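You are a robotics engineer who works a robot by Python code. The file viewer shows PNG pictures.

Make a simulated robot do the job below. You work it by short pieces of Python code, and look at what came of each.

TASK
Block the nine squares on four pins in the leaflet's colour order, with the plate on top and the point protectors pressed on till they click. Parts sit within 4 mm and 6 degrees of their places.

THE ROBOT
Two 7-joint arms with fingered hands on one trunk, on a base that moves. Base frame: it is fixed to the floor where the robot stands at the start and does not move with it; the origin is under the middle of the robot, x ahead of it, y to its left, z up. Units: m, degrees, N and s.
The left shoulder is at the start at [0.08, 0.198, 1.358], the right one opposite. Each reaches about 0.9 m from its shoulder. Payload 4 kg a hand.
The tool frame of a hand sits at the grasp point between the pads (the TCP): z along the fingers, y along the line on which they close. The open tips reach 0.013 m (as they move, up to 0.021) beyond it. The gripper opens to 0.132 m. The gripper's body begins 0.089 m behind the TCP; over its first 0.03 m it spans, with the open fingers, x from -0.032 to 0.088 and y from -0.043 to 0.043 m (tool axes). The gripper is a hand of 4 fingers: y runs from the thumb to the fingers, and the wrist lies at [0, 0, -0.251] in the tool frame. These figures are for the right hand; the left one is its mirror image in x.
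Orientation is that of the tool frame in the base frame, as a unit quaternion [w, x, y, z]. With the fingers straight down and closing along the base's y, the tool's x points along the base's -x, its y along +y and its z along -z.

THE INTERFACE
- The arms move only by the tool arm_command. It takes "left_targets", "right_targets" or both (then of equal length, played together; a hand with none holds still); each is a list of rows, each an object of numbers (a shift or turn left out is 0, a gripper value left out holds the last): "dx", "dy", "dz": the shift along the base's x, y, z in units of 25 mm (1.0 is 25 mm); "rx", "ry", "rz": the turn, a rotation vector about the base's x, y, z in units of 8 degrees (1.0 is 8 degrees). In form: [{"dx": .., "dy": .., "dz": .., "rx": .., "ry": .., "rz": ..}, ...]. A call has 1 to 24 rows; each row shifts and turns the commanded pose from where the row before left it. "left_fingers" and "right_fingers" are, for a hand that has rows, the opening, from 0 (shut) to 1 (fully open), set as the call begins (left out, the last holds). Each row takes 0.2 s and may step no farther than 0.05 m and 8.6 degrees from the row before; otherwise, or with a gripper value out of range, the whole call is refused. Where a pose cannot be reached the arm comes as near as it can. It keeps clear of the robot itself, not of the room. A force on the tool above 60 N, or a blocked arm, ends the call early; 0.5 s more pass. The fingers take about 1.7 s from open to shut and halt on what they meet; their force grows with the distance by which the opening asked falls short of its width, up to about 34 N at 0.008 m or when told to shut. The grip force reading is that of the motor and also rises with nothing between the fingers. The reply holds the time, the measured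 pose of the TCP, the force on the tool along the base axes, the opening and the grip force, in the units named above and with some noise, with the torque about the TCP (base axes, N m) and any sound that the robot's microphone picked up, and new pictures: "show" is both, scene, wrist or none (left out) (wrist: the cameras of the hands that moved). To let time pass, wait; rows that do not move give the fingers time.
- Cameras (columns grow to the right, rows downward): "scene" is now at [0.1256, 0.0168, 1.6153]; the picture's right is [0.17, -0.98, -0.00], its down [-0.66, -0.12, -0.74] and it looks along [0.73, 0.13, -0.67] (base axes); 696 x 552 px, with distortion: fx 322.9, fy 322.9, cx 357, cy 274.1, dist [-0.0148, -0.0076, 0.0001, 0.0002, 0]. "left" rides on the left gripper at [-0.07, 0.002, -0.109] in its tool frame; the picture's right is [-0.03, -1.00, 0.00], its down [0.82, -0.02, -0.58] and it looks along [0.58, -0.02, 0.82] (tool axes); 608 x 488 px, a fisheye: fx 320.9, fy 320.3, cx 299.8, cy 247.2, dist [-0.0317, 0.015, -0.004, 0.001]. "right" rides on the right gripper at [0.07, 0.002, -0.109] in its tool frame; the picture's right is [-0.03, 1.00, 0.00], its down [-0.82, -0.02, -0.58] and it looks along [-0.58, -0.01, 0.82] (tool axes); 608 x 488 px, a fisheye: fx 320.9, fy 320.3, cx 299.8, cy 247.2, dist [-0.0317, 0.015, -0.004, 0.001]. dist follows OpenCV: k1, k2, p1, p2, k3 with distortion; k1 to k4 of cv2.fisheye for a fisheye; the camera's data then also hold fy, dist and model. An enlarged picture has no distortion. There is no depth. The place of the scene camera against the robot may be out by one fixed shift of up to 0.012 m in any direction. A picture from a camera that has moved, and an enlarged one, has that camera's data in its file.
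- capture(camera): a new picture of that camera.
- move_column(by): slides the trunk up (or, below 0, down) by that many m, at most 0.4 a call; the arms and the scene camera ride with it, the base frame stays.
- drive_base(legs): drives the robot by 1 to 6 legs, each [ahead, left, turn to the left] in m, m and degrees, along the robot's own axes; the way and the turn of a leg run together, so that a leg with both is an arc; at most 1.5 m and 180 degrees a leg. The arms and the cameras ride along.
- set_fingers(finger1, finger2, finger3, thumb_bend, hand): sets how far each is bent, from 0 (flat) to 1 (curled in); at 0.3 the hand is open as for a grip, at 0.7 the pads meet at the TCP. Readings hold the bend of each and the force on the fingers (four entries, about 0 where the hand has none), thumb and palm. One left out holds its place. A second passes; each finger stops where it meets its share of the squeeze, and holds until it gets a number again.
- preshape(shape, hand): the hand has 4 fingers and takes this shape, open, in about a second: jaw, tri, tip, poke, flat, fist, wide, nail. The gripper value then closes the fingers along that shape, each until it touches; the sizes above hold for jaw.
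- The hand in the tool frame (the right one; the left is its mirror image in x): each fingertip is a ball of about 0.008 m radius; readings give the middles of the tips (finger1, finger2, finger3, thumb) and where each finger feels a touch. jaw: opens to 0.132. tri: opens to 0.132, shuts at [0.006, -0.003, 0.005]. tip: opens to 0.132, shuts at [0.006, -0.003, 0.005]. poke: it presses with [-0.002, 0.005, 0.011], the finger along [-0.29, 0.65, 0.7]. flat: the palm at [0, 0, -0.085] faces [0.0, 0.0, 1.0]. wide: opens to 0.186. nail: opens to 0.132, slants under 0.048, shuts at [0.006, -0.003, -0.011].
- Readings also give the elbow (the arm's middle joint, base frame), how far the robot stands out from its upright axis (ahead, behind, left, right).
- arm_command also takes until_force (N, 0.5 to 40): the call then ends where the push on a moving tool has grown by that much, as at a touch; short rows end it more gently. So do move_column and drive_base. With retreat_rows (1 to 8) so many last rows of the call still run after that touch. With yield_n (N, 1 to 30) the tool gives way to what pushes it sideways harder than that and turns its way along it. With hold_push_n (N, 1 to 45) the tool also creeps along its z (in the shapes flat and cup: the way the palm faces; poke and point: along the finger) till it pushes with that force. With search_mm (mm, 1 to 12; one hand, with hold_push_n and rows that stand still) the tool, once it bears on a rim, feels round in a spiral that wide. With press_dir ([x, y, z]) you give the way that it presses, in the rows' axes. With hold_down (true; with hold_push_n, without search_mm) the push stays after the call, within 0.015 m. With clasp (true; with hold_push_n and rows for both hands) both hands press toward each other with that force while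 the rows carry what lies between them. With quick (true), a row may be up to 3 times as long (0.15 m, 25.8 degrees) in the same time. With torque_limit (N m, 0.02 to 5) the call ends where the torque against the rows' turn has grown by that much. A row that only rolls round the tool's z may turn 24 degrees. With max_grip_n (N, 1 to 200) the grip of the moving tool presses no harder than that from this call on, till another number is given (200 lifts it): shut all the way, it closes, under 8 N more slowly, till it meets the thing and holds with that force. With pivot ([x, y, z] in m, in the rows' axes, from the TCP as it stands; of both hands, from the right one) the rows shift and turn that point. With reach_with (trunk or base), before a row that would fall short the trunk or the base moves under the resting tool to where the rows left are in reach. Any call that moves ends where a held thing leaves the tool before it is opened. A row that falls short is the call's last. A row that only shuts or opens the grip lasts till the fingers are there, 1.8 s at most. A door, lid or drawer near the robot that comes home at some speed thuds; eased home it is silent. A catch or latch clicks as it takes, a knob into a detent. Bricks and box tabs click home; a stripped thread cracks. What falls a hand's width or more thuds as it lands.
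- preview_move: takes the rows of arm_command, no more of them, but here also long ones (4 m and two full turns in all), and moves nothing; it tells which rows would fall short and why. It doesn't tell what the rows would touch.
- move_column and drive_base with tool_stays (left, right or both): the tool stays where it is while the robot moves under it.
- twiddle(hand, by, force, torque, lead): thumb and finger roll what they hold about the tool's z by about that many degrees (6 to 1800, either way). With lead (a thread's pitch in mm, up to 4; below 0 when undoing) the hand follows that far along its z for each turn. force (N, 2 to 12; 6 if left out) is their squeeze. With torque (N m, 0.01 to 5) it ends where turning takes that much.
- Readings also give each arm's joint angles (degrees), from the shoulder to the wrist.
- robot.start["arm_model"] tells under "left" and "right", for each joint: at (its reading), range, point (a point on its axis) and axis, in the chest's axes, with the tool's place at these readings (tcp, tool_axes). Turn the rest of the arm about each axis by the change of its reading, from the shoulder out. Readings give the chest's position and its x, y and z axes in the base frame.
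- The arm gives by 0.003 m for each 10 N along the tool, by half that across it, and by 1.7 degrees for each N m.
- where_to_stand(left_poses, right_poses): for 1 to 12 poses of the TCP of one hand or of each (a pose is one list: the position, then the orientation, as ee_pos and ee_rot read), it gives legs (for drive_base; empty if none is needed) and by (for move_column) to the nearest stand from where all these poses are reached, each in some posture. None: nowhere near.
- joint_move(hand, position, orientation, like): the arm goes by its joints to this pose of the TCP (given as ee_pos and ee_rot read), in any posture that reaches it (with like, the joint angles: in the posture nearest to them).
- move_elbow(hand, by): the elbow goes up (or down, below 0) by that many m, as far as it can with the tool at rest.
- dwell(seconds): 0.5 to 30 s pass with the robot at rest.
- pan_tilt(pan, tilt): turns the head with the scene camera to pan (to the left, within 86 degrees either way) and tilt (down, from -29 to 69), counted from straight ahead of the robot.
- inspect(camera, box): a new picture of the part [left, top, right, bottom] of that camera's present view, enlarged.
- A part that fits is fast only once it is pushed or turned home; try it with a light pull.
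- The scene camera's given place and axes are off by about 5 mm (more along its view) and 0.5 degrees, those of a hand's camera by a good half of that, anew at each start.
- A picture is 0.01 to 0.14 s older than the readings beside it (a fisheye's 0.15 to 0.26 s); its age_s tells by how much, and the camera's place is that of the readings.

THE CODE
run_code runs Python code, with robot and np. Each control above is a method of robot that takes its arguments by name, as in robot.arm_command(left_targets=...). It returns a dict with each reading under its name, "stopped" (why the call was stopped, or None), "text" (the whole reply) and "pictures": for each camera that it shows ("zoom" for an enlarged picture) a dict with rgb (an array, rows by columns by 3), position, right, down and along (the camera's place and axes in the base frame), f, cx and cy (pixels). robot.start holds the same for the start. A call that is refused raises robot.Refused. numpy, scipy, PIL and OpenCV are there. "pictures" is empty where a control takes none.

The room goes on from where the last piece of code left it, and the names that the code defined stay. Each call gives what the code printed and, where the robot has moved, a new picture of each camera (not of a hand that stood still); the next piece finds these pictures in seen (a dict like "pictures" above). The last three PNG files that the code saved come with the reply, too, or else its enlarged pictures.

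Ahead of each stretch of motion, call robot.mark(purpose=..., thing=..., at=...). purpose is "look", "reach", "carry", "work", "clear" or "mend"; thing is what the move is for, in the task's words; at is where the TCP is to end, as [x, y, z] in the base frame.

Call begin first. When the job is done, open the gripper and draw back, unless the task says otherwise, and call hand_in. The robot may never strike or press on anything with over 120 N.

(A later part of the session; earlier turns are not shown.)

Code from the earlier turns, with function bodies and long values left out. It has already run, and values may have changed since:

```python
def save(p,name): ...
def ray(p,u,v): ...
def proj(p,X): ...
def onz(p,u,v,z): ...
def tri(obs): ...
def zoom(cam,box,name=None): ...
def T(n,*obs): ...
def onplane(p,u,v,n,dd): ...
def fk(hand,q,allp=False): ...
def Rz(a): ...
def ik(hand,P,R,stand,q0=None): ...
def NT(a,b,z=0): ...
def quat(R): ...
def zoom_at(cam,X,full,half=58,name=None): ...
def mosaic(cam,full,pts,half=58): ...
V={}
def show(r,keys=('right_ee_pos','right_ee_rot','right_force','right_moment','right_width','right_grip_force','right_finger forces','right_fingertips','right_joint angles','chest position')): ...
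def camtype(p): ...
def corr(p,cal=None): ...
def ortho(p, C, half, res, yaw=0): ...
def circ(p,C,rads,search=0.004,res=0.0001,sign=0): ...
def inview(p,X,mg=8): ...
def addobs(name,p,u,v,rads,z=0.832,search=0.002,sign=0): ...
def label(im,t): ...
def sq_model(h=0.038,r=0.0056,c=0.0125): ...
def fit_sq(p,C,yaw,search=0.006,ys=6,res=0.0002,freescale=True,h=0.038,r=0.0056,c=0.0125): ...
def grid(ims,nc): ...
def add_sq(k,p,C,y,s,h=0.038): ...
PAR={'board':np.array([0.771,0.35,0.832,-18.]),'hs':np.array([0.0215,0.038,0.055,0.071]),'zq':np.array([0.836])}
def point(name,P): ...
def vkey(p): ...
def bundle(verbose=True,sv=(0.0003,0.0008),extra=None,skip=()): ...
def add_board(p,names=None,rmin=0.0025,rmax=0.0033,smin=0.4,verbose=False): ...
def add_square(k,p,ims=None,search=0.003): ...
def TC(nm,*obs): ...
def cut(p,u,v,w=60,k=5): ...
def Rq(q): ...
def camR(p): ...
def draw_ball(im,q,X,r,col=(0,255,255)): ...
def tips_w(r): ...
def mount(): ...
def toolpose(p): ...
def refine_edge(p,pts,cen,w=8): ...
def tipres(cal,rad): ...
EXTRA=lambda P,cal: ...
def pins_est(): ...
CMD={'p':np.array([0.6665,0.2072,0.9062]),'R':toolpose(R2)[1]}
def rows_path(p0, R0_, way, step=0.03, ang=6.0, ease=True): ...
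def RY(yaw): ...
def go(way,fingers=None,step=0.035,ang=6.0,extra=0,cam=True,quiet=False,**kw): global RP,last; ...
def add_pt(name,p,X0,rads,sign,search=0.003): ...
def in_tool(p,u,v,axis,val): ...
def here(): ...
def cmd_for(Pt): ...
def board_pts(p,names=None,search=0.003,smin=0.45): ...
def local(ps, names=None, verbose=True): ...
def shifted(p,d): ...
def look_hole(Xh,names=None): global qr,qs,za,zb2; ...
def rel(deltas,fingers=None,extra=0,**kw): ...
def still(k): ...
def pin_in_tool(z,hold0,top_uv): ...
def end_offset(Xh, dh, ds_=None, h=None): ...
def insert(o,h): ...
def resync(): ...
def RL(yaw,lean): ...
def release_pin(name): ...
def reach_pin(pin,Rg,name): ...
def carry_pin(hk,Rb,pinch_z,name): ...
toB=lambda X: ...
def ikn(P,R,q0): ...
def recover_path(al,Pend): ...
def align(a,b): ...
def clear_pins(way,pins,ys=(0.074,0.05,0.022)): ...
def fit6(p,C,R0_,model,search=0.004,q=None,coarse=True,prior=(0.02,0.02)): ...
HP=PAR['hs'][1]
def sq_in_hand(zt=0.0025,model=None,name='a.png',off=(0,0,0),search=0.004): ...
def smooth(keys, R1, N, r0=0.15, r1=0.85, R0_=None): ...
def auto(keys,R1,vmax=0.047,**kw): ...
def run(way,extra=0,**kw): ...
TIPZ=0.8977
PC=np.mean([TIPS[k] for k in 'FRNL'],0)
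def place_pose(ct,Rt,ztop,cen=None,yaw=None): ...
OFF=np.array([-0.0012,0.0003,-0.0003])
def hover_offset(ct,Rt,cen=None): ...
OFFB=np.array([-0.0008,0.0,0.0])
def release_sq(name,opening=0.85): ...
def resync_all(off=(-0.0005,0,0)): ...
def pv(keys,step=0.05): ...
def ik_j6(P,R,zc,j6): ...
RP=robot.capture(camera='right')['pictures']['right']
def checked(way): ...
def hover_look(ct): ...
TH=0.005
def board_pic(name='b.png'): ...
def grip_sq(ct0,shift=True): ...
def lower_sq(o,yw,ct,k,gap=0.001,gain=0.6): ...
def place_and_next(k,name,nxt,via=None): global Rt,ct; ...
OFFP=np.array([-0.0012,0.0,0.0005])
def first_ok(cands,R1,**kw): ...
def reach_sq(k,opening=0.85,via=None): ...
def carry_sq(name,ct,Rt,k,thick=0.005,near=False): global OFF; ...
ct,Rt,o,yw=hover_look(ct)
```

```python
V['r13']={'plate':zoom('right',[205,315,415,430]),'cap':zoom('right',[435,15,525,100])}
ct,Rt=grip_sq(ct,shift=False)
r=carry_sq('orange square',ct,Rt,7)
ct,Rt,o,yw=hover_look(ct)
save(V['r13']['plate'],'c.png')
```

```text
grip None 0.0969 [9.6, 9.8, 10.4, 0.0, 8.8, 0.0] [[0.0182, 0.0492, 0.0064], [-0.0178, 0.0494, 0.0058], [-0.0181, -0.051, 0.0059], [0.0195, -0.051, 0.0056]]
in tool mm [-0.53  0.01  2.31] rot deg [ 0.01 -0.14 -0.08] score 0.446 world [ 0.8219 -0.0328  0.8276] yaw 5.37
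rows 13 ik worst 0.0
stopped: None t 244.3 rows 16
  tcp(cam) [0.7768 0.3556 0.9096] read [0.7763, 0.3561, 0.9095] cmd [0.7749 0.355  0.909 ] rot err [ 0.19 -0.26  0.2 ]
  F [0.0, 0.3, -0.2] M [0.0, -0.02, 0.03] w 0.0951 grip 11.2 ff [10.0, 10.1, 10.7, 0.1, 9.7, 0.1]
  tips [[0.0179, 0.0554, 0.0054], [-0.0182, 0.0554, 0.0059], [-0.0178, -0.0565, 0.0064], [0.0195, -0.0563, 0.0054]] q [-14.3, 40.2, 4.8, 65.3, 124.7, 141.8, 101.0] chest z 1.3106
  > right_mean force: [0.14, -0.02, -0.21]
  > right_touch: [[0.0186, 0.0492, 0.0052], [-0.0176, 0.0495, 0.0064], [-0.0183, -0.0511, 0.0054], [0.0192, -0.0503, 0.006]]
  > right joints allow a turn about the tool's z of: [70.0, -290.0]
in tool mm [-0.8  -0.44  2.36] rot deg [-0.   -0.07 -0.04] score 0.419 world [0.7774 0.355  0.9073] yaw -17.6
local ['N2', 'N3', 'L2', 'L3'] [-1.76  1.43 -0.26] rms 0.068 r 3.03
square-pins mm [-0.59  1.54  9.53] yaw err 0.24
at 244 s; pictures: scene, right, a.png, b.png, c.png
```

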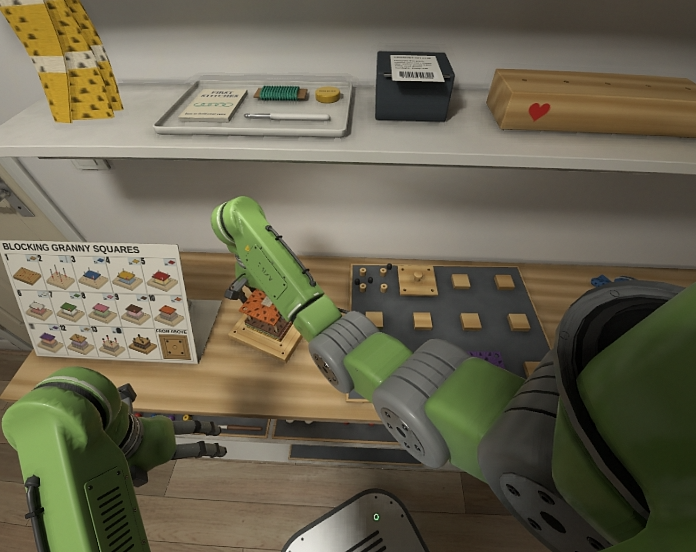

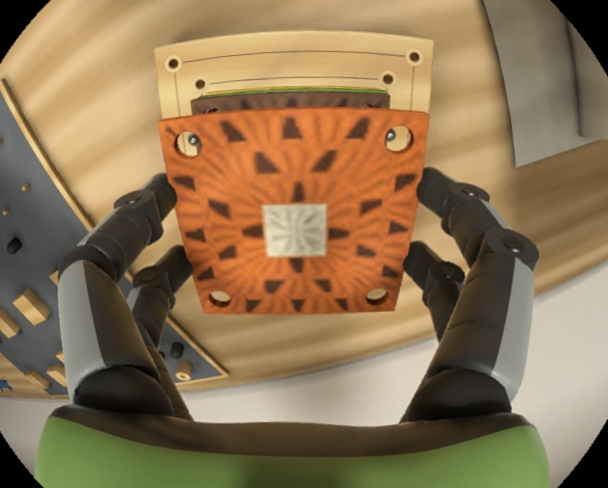

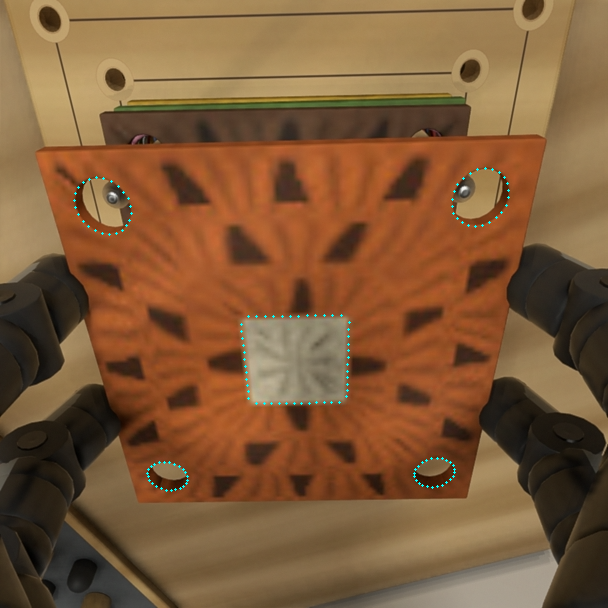

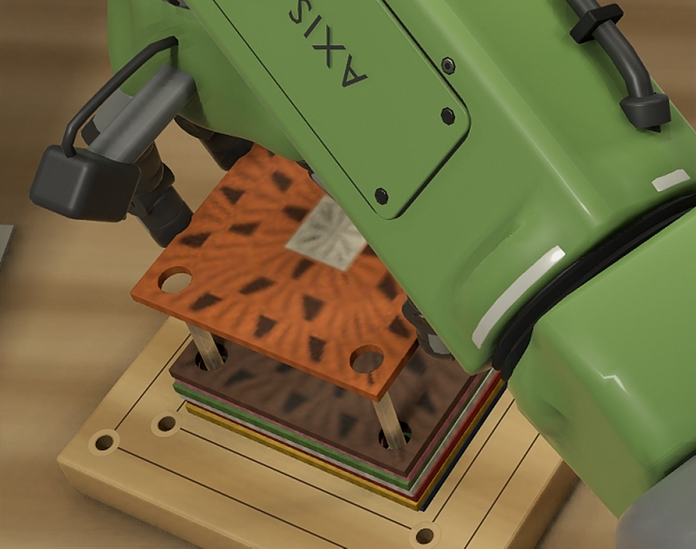

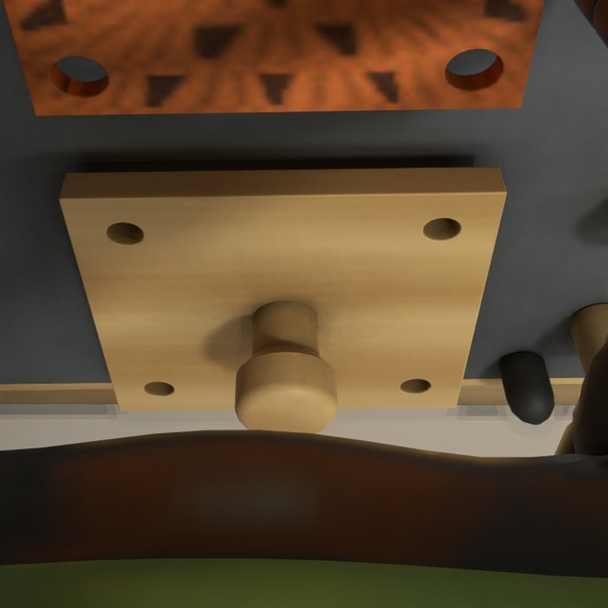

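```python
o[:2]*=1.2
place_and_next(7,'orange square','purple')
```

```text
lowered None tcp [0.7759, 0.3543, 0.869] cmd [0.7754 0.3539 0.8683] F [0.3, -1.0, 0.9] [9.9, 10.2, 10.5, 0.0, 9.6, 0.0]
short by 0.0002
released None 0.1129 [0.7764, 0.3555, 0.922] []
rows 17 ik worst 0.0
stopped: None t 253.7 rows 19
  tcp(cam) [ 0.6909 -0.1722  0.8296] read [0.6911, -0.1721, 0.8296] cmd [ 0.6915 -0.1718  0.8302] rot err [-0.07  0.15  0.21]
  F [-0.4, -0.6, -0.3] M [0.0, 0.0, 0.01] w 0.1129 grip 0.0 ff [0.1, 0.1, 0.0, 0.0, 0.0, 0.1]
  tips [[0.0179, 0.0649, 0.0048], [-0.0178, 0.0648, 0.0059], [-0.0178, -0.0636, 0.0062], [0.019, -0.0644, 0.006]] q [56.1, -31.4, 50.4, 89.1, 127.1, 138.6, 9.8] chest z 1.3122
  > right_mean force: [0.35, -0.11, -0.22]
  > right joints allow a turn about the tool's z of: [170.0, -190.0]
in tool mm [-1.19  0.91  2.21] rot deg [ 0.12 -0.17 -0.06] score 0.397 world [ 0.692  -0.1712  0.8274] yaw 5.54
at 254 s; pictures: scene, right, c.png, a.png, b.png
```

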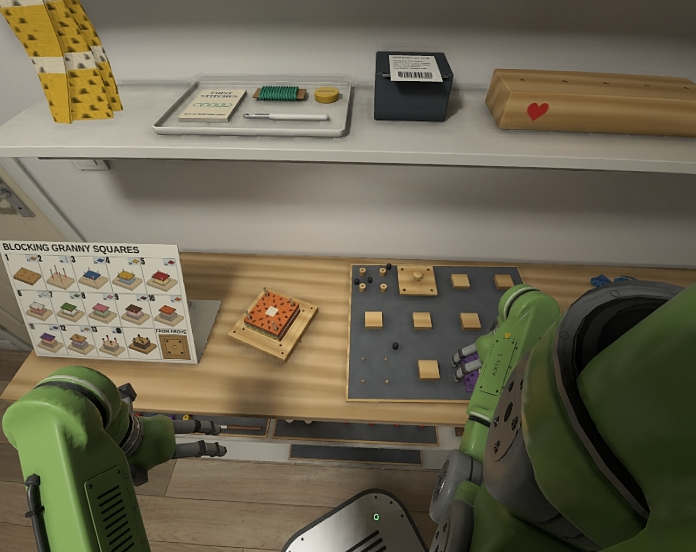

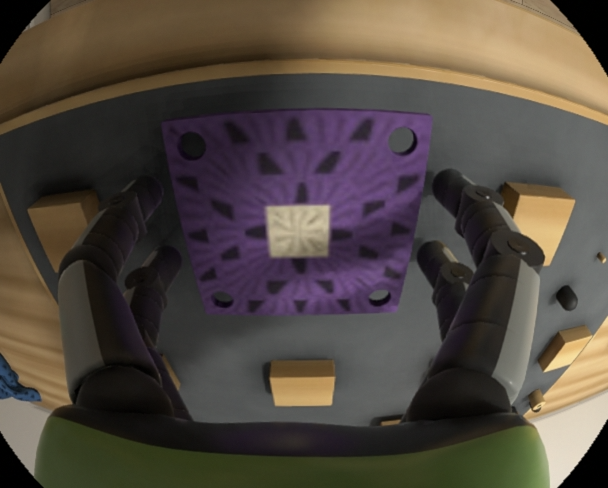

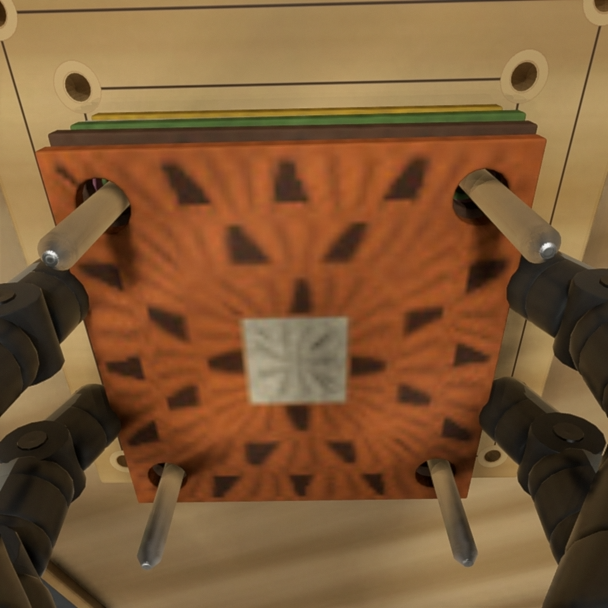

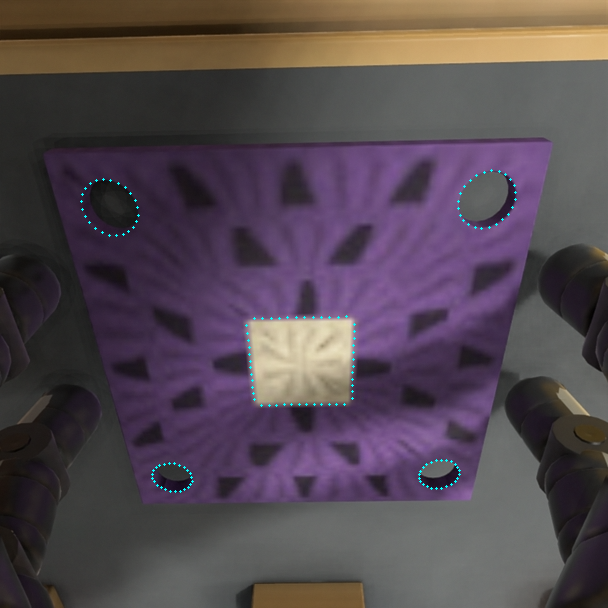

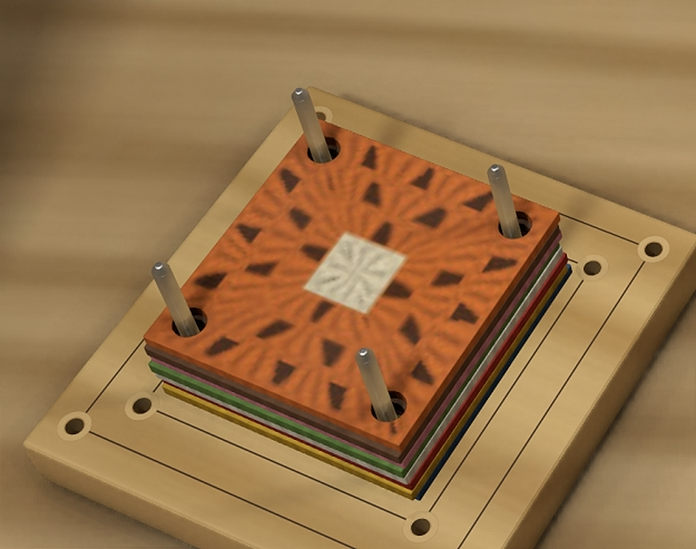

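```python
ct,Rt=grip_sq(ct,shift=False)
r=carry_sq('purple square',ct,Rt,8,near=True)
ct,Rt,o,yw=hover_look(ct)
print(ct,o,yw)
```

```text
grip None 0.095 [10.6, 10.5, 11.2, 0.0, 9.8, 0.0] [[0.0185, 0.048, 0.0046], [-0.0179, 0.0489, 0.0043], [-0.0171, -0.0509, 0.0047], [0.0189, -0.0524, 0.0043]]
in tool mm [-1.54 -1.09  1.54] rot deg [ 0.27 -0.71  0.7 ] score 0.395 world [ 0.6925 -0.173   0.8284] yaw 6.3
rows 18 ik worst 0.0
stopped: None t 260.2 rows 21
  tcp(cam) [0.775  0.3573 0.9076] read [0.7737, 0.3569, 0.9082] cmd [0.7743 0.3564 0.9082] rot err [-0.01 -0.11  0.25]
  F [0.0, -0.5, 0.1] M [0.02, 0.02, 0.03] w 0.094 grip 12.4 ff [10.6, 10.4, 11.3, 0.0, 9.7, 0.0]
  tips [[0.0175, 0.0535, 0.0049], [-0.0182, 0.0535, 0.0052], [-0.0174, -0.0554, 0.0053], [0.0187, -0.057, 0.005]] q [-14.2, 39.0, 7.4, 62.6, 126.2, 140.2, 102.9] chest z 1.3149
  > right_mean force: [0.02, -0.03, -0.13]
  > right_touch: [[0.018, 0.0476, 0.0052], [-0.0182, 0.0487, 0.0053], [-0.0175, -0.051, 0.0052], [0.0197, -0.0515, 0.0042]]
  > right joints allow a turn about the tool's z of: [70.0, -290.0]
in tool mm [-1.94 -1.21  2.12] rot deg [ 0.29 -1.19  0.59] score 0.422 world [0.7765 0.3556 0.9055] yaw -17.71
local ['N2', 'N3', 'L2', 'L3'] [-0.05  0.34  0.61] rms 0.016 r 3.0
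square-pins mm [0.16 1.03 8.6 ] yaw err 0.13
[-0.0019 -0.0012  0.0021] [0.0002 0.001  0.0086] 0.12853176262326116
at 260 s; pictures: scene, right, c.png, a.png, b.png
```

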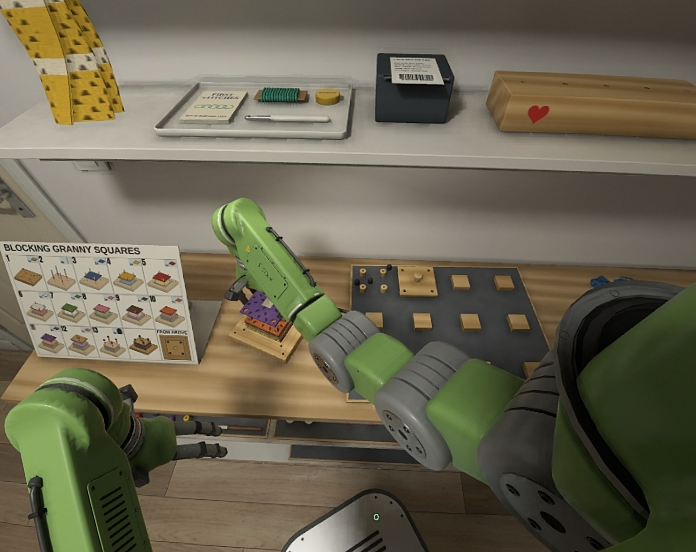

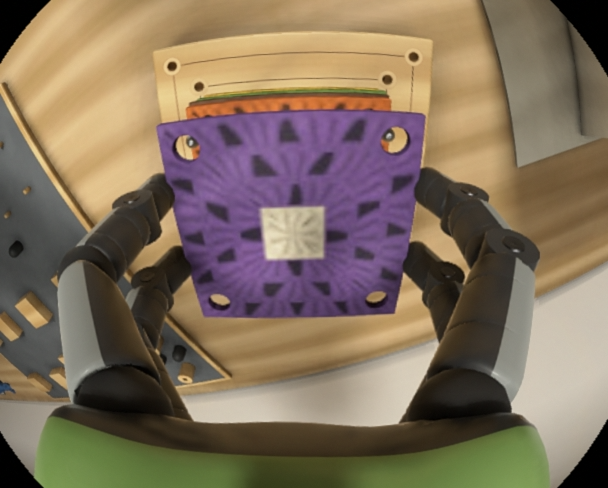

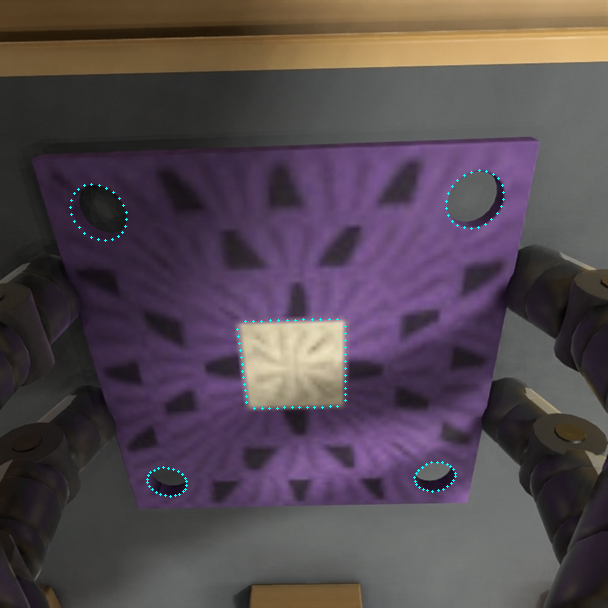

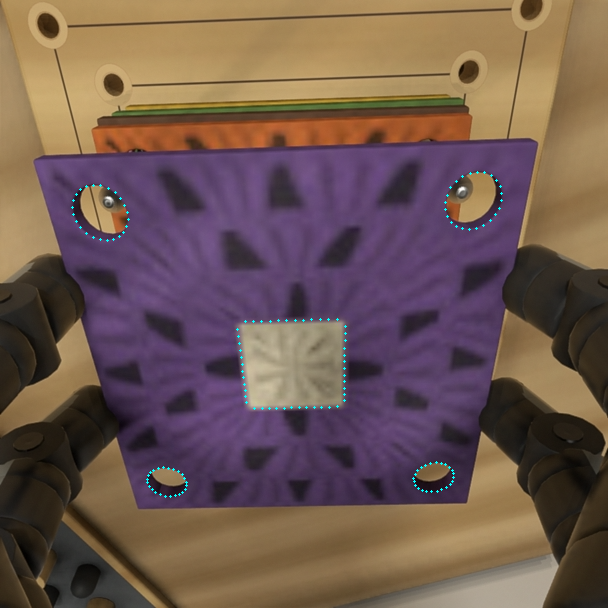

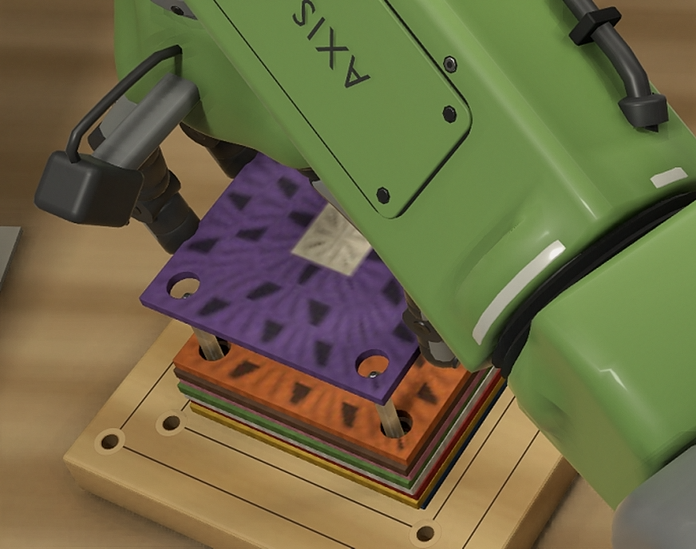

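```python
import inspect as _i
place_and_next(8,'purple square',None)
Sx=robot.capture(camera='scene')['pictures']['scene']
V['s14']={'plate':zoom_at('scene',(0.957,-0.019,0.823),Sx,40,'a.png'),'caps':zoom_at('scene',(0.96,0.10,0.815),Sx,36,'c.png')}
```

```text
lowered None tcp [0.7748, 0.3564, 0.8744] cmd [0.7742 0.3558 0.8734] F [-0.2, -0.5, 0.4] [11.0, 10.9, 11.8, 0.1, 10.2, 0.1]
short by 0.0013
released None 0.1116 [0.7746, 0.3549, 0.9198] []
at 265 s; pictures: scene, right, b.png, a.png, c.png
```

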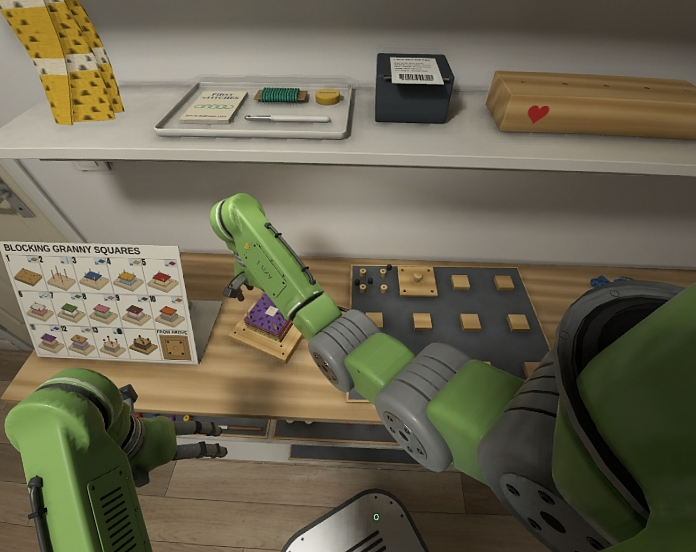

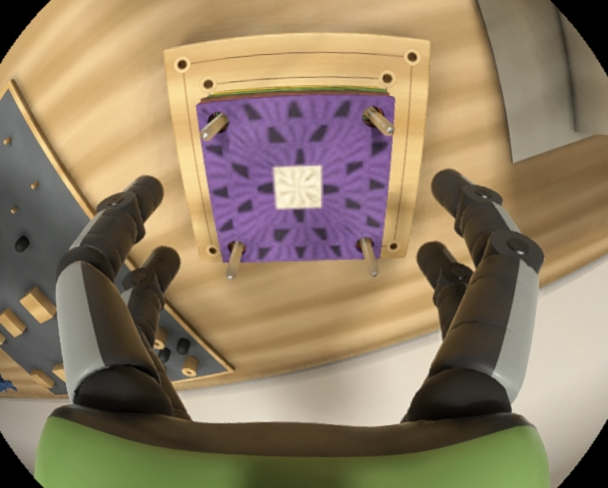

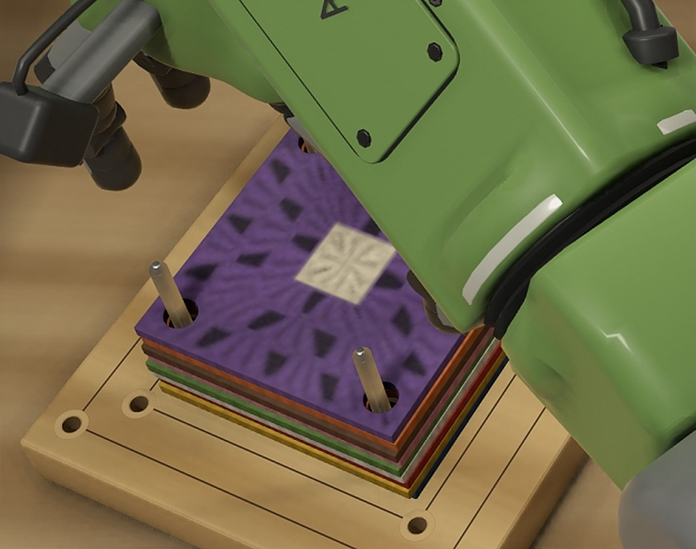

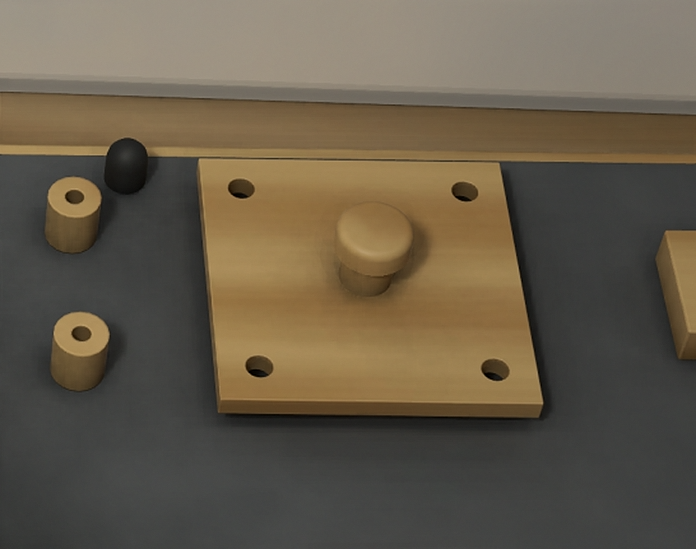

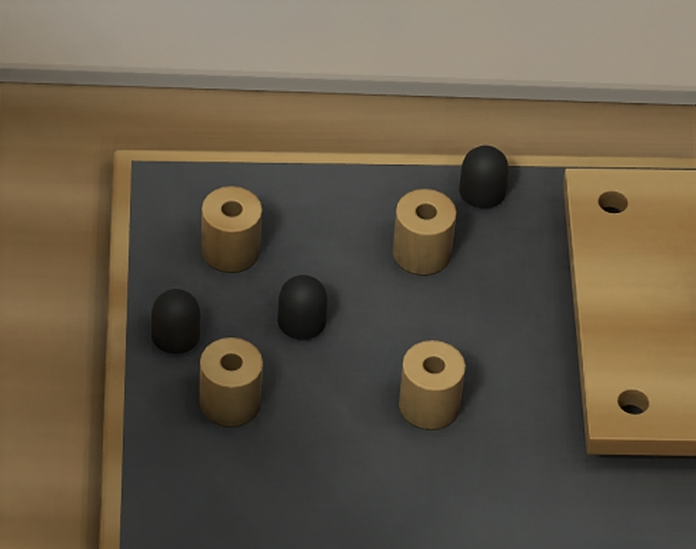

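```python
p=corr(V['s14']['plate'])
zt=0.8233
cs=[onz(p,u,v,zt) for u,v in [(198,158),(499,162),(543,404),(218,400)]]
hs=[onz(p,u,v,zt) for u,v in [(241.5,188.5),(464.5,191.5),(495.5,369.5),(259.5,366.5)]]
for c in cs+hs: print(c.round(4))
print('sides',[round(np.linalg.norm(cs[i]-cs[(i+1)%4]),4) for i in range(4)],'pitch',[round(np.linalg.norm(hs[i]-hs[(i+1)%4]),4) for i in range(4)])
print('centre',np.mean(cs,0),np.mean(hs,0),{k:PAR[k] for k in PAR if k.startswith('pl')})
for dz in (0.006,0.008,0.010): print(dz,proj(p,cs[3]-[0,0,dz]),proj(p,cs[2]-[0,0,dz]))
for z in (0.84,0.845,0.85,0.855): print(z,proj(p,np.r_[np.mean(hs,0)[:2],z]))
print(PAR)
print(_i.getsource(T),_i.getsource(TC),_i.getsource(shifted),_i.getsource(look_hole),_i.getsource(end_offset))
```

```text
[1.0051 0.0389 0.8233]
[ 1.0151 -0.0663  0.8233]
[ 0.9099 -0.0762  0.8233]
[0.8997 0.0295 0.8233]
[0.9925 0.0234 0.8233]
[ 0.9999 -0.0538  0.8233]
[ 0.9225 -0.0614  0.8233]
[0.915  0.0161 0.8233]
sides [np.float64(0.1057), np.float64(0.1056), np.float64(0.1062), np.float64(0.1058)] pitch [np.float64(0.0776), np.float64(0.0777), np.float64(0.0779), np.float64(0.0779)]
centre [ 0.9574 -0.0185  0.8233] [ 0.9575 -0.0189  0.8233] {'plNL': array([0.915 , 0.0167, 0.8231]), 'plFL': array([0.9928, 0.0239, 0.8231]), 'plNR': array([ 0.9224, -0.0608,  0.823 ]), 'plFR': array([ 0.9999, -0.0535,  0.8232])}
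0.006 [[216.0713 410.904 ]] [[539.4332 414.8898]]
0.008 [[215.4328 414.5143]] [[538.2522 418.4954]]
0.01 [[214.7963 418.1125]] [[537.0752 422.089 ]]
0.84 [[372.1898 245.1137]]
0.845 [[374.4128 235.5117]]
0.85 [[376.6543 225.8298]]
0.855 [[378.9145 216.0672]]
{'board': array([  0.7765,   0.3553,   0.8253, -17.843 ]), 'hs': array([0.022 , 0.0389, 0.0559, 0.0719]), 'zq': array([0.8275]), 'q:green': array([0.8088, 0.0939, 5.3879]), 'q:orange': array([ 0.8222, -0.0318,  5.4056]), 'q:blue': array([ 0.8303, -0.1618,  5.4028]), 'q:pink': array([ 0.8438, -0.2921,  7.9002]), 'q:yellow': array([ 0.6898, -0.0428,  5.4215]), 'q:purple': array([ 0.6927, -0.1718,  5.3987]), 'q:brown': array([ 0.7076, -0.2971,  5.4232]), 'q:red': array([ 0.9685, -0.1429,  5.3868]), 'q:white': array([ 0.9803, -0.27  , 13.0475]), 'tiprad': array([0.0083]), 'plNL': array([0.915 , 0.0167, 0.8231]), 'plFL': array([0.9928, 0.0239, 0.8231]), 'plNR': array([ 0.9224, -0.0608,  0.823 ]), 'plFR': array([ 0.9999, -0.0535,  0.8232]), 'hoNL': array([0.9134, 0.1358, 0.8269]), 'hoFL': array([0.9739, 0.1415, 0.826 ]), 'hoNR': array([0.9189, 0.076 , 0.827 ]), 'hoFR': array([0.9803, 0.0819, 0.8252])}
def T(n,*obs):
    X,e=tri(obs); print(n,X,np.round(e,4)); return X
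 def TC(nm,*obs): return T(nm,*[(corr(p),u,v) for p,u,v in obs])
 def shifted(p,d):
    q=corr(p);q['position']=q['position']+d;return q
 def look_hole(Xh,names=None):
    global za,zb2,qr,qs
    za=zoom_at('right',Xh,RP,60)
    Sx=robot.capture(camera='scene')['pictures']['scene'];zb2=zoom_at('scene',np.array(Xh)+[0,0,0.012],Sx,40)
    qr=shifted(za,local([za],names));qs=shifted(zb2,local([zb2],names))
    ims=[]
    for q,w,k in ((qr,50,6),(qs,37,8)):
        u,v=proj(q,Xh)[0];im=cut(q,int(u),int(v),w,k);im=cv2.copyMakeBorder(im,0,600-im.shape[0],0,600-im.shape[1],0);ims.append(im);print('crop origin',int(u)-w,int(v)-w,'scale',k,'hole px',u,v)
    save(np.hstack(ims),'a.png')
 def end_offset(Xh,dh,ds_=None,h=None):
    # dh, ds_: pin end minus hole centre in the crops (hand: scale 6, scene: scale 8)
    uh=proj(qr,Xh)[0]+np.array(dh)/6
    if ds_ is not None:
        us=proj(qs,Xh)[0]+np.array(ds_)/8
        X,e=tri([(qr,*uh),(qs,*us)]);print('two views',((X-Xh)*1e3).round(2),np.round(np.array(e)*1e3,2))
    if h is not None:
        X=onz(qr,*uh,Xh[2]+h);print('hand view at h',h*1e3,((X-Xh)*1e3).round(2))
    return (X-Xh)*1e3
at 265 s; pictures: none, as the robot has not moved
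```

```python
m_=sq_model(HP,0.0045,0.0529);PLM=(m_[0][:96],m_[1][:96])
Pg=np.array([0.9575,-0.0186,0.8231+0.001]);pc=Pg+OFFP;Rg=RY(5.4)
robot.mark(purpose='reach',thing='plate',at=list(map(float,Pg)))
p0=CMD['p'].copy();u=(pc-p0)*[1,1,0];L=np.linalg.norm(u);u/=L;xy=lambda P,z:np.array([P[0],P[1],z])
keys=[xy(p0+u*0.13,0.919),xy((p0+pc)/2+u*0.06,0.908),xy(pc-u*0.045,0.882),pc+[0,0,0.026],pc]
r=run(first_ok([keys],Rg,r1=0.8),extra=4,fingers=0.91)
ct,Rt=sq_in_hand(zt=0.001,model=PLM)
V['r15']={'caps':zoom_at('right',(0.96,0.10,0.815),RP,70,'b.png'),'full':RP}
```

```text
rows 14 ik worst 0.0
stopped: None t 269.0 rows 18
  tcp(cam) [ 0.9577 -0.0182  0.8255] read [0.9576, -0.018, 0.8257] cmd [ 0.9563 -0.0186  0.8246] rot err [0.32 0.05 0.01]
  F [0.4, 0.5, -0.5] M [0.01, 0.0, 0.02] w 0.1186 grip 0.0 ff [0.0, 0.0, 0.0, 0.1, 0.0, 0.0]
  tips [[0.0172, 0.0677, 0.0052], [-0.0173, 0.0678, 0.0047], [-0.0181, -0.0678, 0.0045], [0.0188, -0.0683, 0.0048]] q [30.2, 36.1, 6.8, 54.4, 139.5, 120.0, 48.0] chest z 1.3093
  > right_mean force: [-0.04, 0.11, -0.03]
  > right joints allow a turn about the tool's z of: [120.0, -220.0]
in tool mm [0.33 0.47 0.67] rot deg [-0.29 -0.03  0.01] score 0.613 world [ 0.9573 -0.0178  0.8248] yaw 5.42
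at 269 s; pictures: scene, right, a.png, b.png
```

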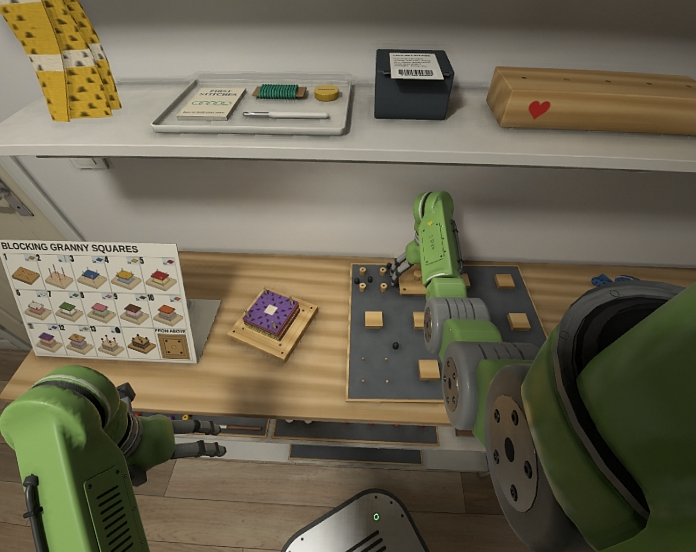

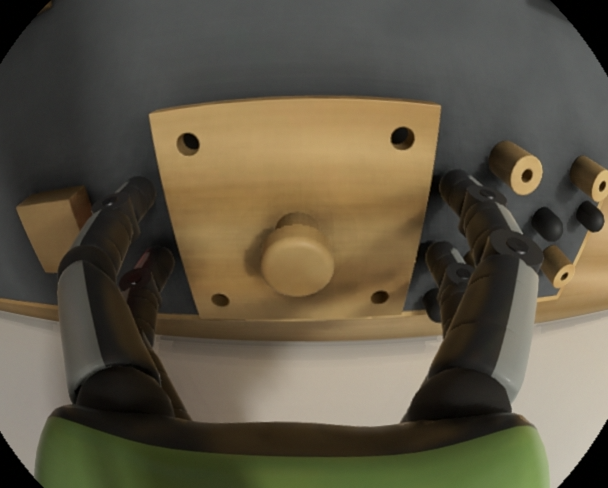

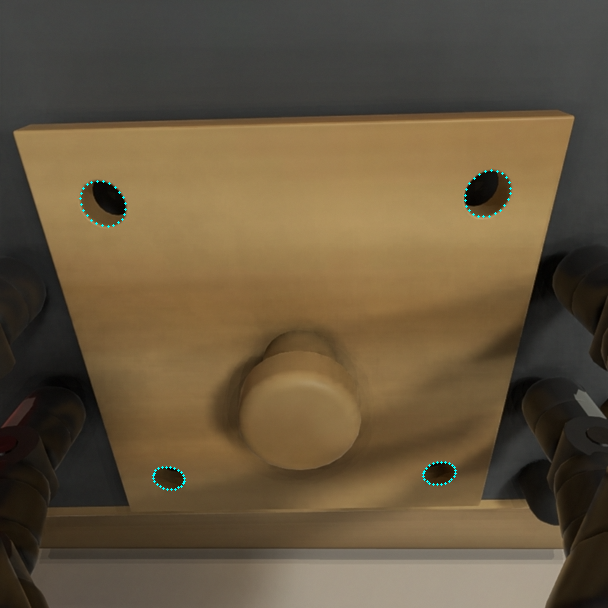

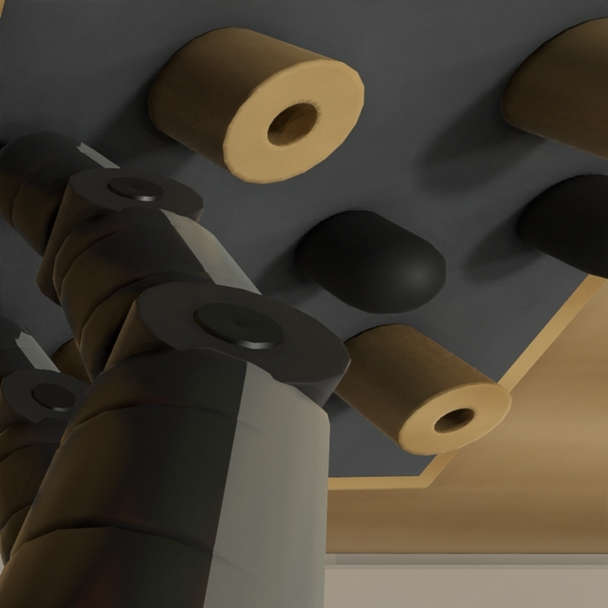

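```python
Sx=robot.capture(camera='scene')['pictures']['scene']
V['s15']={'board':zoom_at('scene',(0.7765,0.355,0.86),Sx,46,'b.png'),'cap':zoom_at('scene',(0.741,0.035,0.815),Sx,40,'a.png'),'caps':zoom_at('scene',(0.96,0.10,0.815),Sx,36)}
V['r15']['caps2']=zoom('right',[480,130,608,300])
r=go([],fingers=0.0,extra=2,max_grip_n=12,quiet=True)
print('grip',r['stopped'],r['right_width'],r['right_finger forces'],r.get('right_touch'))
ct,Rt=sq_in_hand(zt=0.001,model=PLM,name='c.png',search=0.003)
```

```text
grip None 0.1016 [7.2, 7.2, 8.3, 0.0, 6.0, 0.1] [[0.0172, 0.0528, 0.0046], [-0.019, 0.0538, 0.0047], [-0.0183, -0.0528, 0.0052], [0.0186, -0.0545, 0.0049]]
in tool mm [0.1  0.55 1.24] rot deg [-0.24 -0.04  0.78] score 0.604 world [ 0.9566 -0.0162  0.8231] yaw 6.21
at 270 s; pictures: scene, right, b.png, a.png, c.png
```

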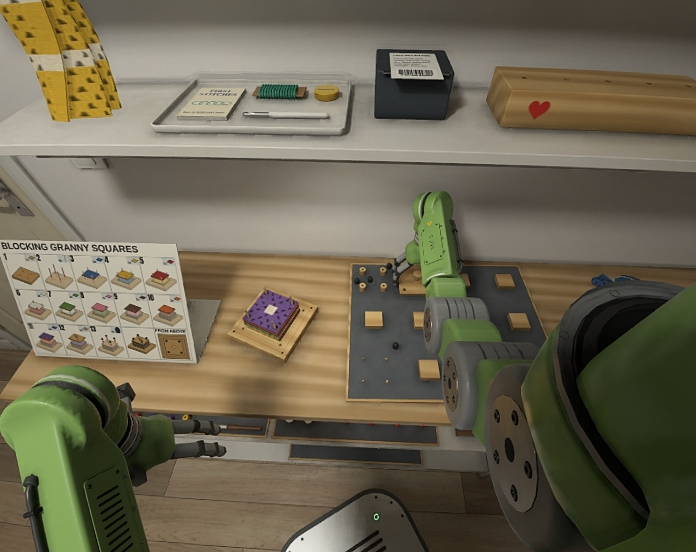

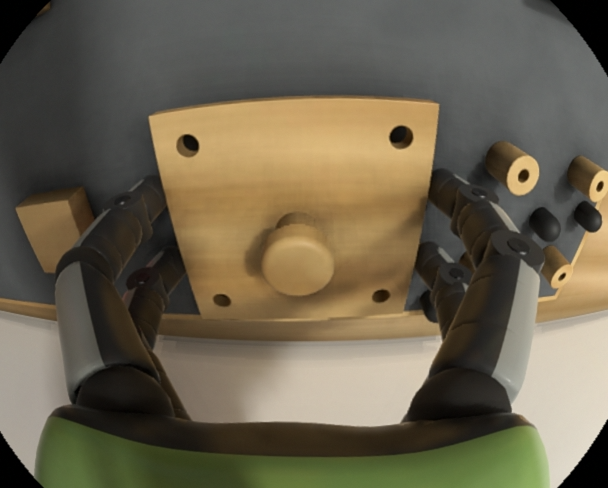

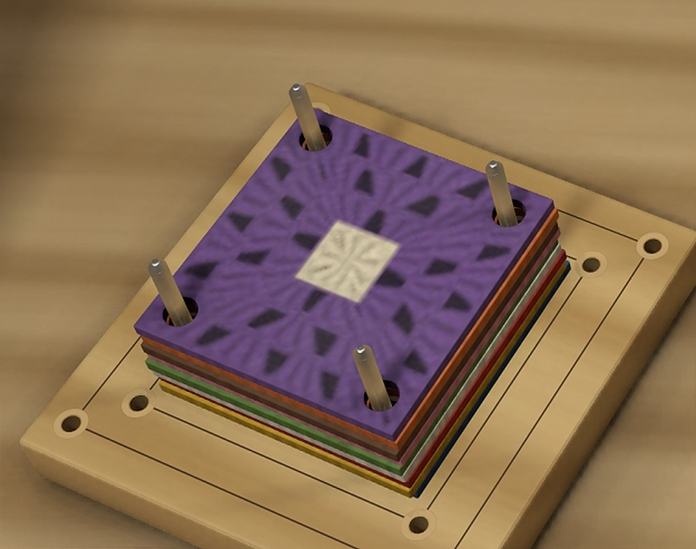

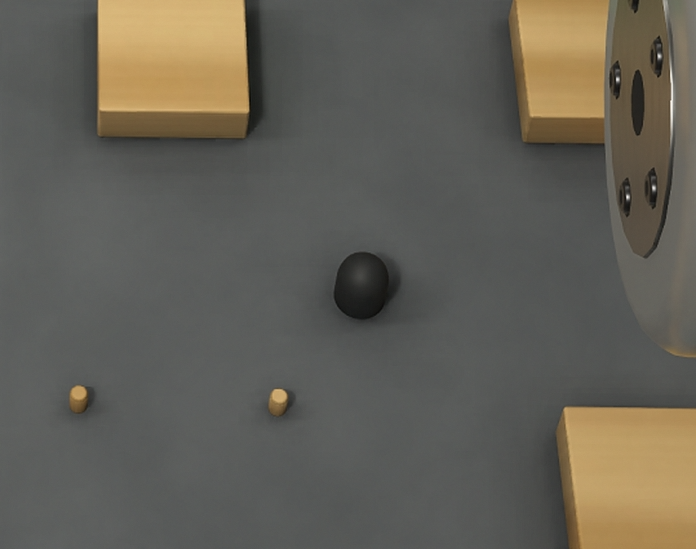

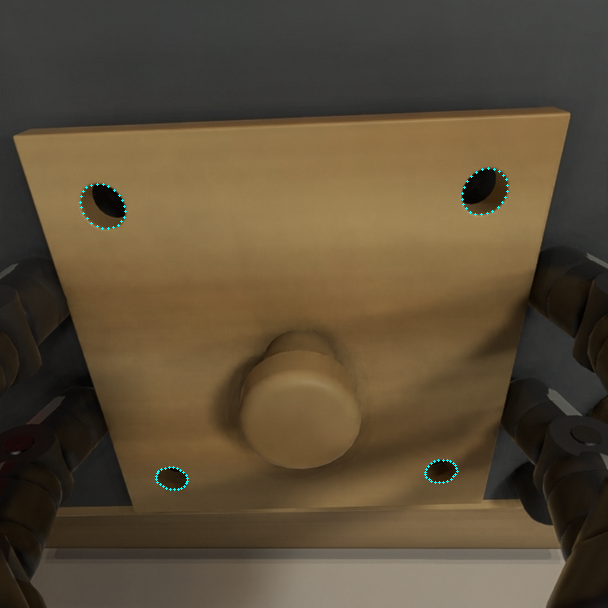

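```python
OFF=OFFB
pb,Rb=place_pose(ct,Rt,TIPZ+0.004+0.008)
robot.mark(purpose='carry',thing='plate',at=[float(pb[0]),float(pb[1]),0.88])
p0=CMD['p'].copy();u=(pb-p0)*[1,1,0];u/=np.linalg.norm(u);zc=pb[2]+0.012
keys=[p0+[0,0,0.022],xy(p0+u*0.035,p0[2]+0.05),xy((p0+pb)/2-u*0.06,zc-0.015),xy(pb-u*0.15,zc),xy(pb-u*0.02,zc),pb]
r=run(first_ok([keys],Rb),extra=6)
ct,Rt=sq_in_hand(zt=ct[2],model=PLM,name='a.png',search=0.002)
o,yw,d=hover_offset(ct,Rt)
Sx=robot.capture(camera='scene')['pictures']['scene'];zb=zoom_at('scene',(0.7765,0.355,0.88),Sx,50,'b.png')
```

```text
rows 14 ik worst 0.0
stopped: None t 275.2 rows 20
  tcp(cam) [0.7769 0.3562 0.9116] read [0.775, 0.3551, 0.9122] cmd [0.7754 0.3543 0.9109] rot err [0.23 0.04 0.01]
  F [0.5, 0.1, -0.6] M [-0.01, 0.01, 0.03] w 0.0998 grip 11.8 ff [11.1, 11.1, 11.8, 0.0, 10.5, 0.1]
  tips [[0.0181, 0.0574, 0.0057], [-0.0184, 0.0585, 0.0053], [-0.0172, -0.0581, 0.0051], [0.0187, -0.059, 0.0055]] q [-14.1, 39.7, 6.3, 64.9, 123.8, 143.2, 100.8] chest z 1.3083
  > right_mean force: [-0.04, 0.03, -0.67]
  > right_touch: [[0.0188, 0.0519, 0.0058], [-0.0194, 0.0521, 0.0051], [-0.0178, -0.0527, 0.0043], [0.0187, -0.0535, 0.0038]]
  > right joints allow a turn about the tool's z of: [70.0, -290.0]
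in tool mm [-0.04 -0.18  1.51] rot deg [ 0.12 -0.38  0.91] score 0.529 world [0.7769 0.356  0.9101] yaw -17.7
local ['N2', 'N3', 'L2', 'L3'] [-1.58  0.08  0.02] rms 0.016 r 3.02
square-pins mm [-0.92  1.22 12.65] yaw err 0.14
at 275 s; pictures: scene, right, a.png, b.png
```

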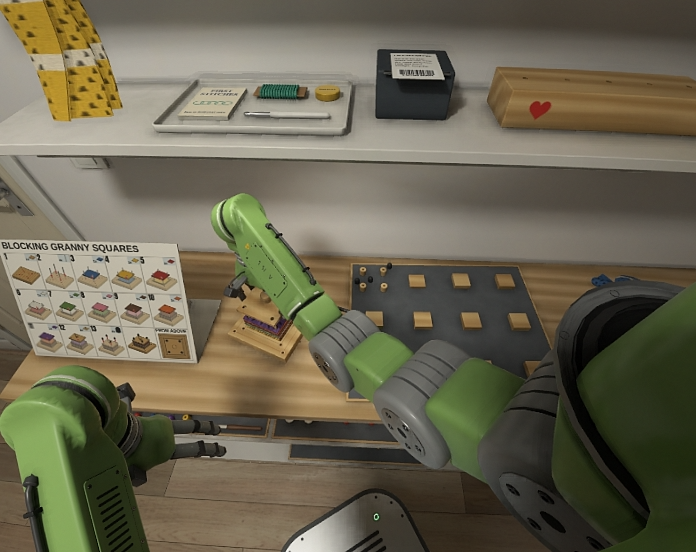

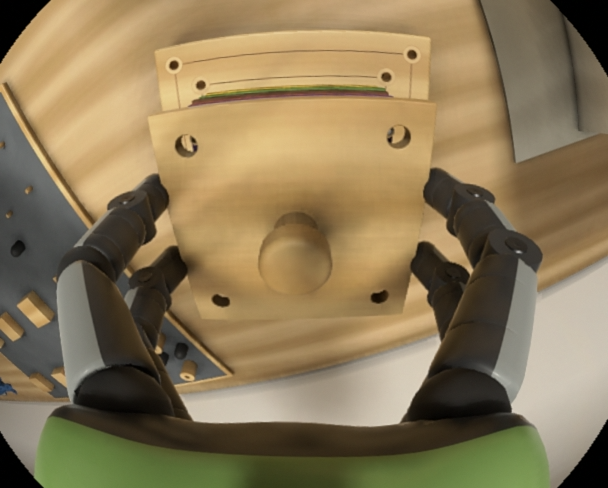

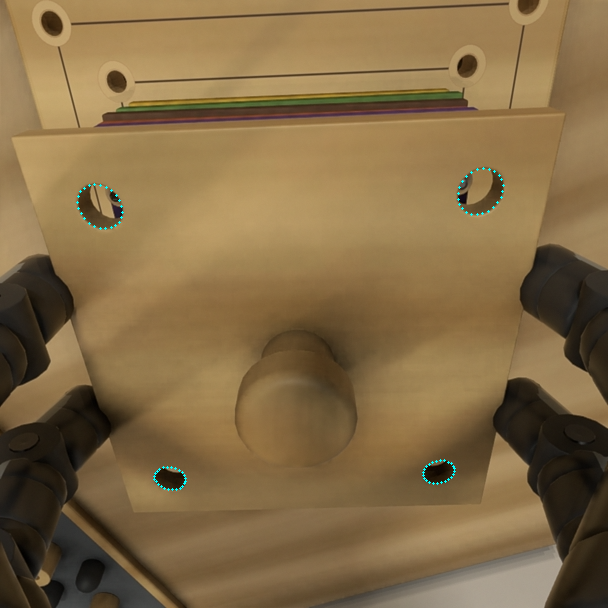

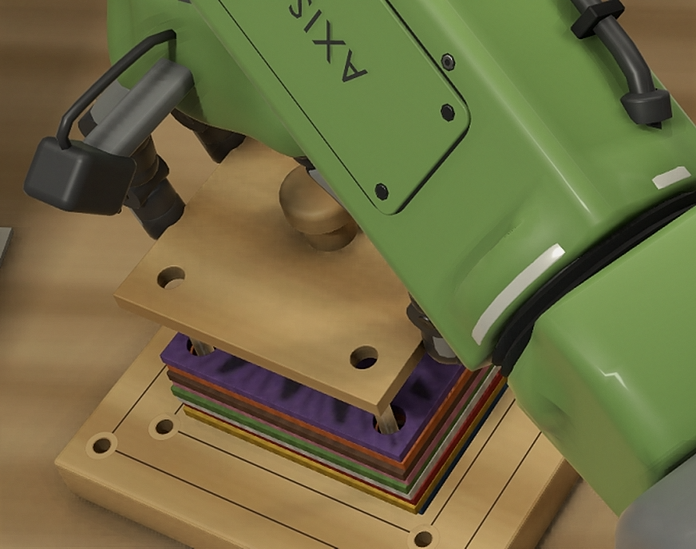

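```python
ztop_now=PC[2]+o[2];ztop_end=0.8253+TH*9+0.008+0.0003
print(TH,ztop_end)
p1=CMD['p']+[-o[0]*0.65,-o[1]*0.75,-0.002];Rn=Rz(-yw*0.8)@CMD['R'];D=ztop_now-ztop_end-0.002
zs=[0.002,0.005,0.009,0.016,0.023,D-0.002,D]
r=go([(p1,Rn)]+[(p1-[0,0,z_],Rn) for z_ in zs],until_force=3)
if r['stopped']: resync()
ct,Rt=sq_in_hand(zt=ct[2],model=PLM,name='a.png',search=0.002)
o,yw,d=hover_offset(ct,Rt)
Sx=robot.capture(camera='scene')['pictures']['scene'];zb=zoom_at('scene',(0.7765,0.355,0.87),Sx,50,'b.png')
```

```text
0.005 0.8786
stopped: None t 277.4 rows 8
  tcp(cam) [0.7756 0.3547 0.8787] read [0.776, 0.3544, 0.8802] cmd [0.776  0.3534 0.8794] rot err [0.16 0.05 0.07]
  F [0.3, -0.7, -0.2] M [-0.02, -0.01, 0.01] w 0.0998 grip 12.4 ff [11.2, 11.0, 11.7, 0.0, 10.5, 0.0]
  tips [[0.0181, 0.0574, 0.0057], [-0.0184, 0.0585, 0.0053], [-0.0172, -0.0581, 0.0051], [0.0187, -0.059, 0.0055]] q [-14.0, 39.6, 2.8, 64.3, 129.8, 134.9, 106.7] chest z 1.3083
  > right_touch: [[0.018, 0.052, 0.0049], [-0.0197, 0.0528, 0.005], [-0.0178, -0.053, 0.0052], [0.0185, -0.0541, 0.0042]]
  > right joints allow a turn about the tool's z of: [60.0, -290.0]
in tool mm [-0.08 -0.12  1.67] rot deg [-0.1  -0.68  0.84] score 0.452 world [0.7756 0.3546 0.8771] yaw -17.82
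local ['N2', 'L2', 'L3'] [ 0.42 -1.21  3.12] rms 0.016 r 2.98
square-pins mm [ -0.18  -1.52 -17.29] yaw err 0.02
at 277 s; pictures: scene, right, a.png, b.png
```

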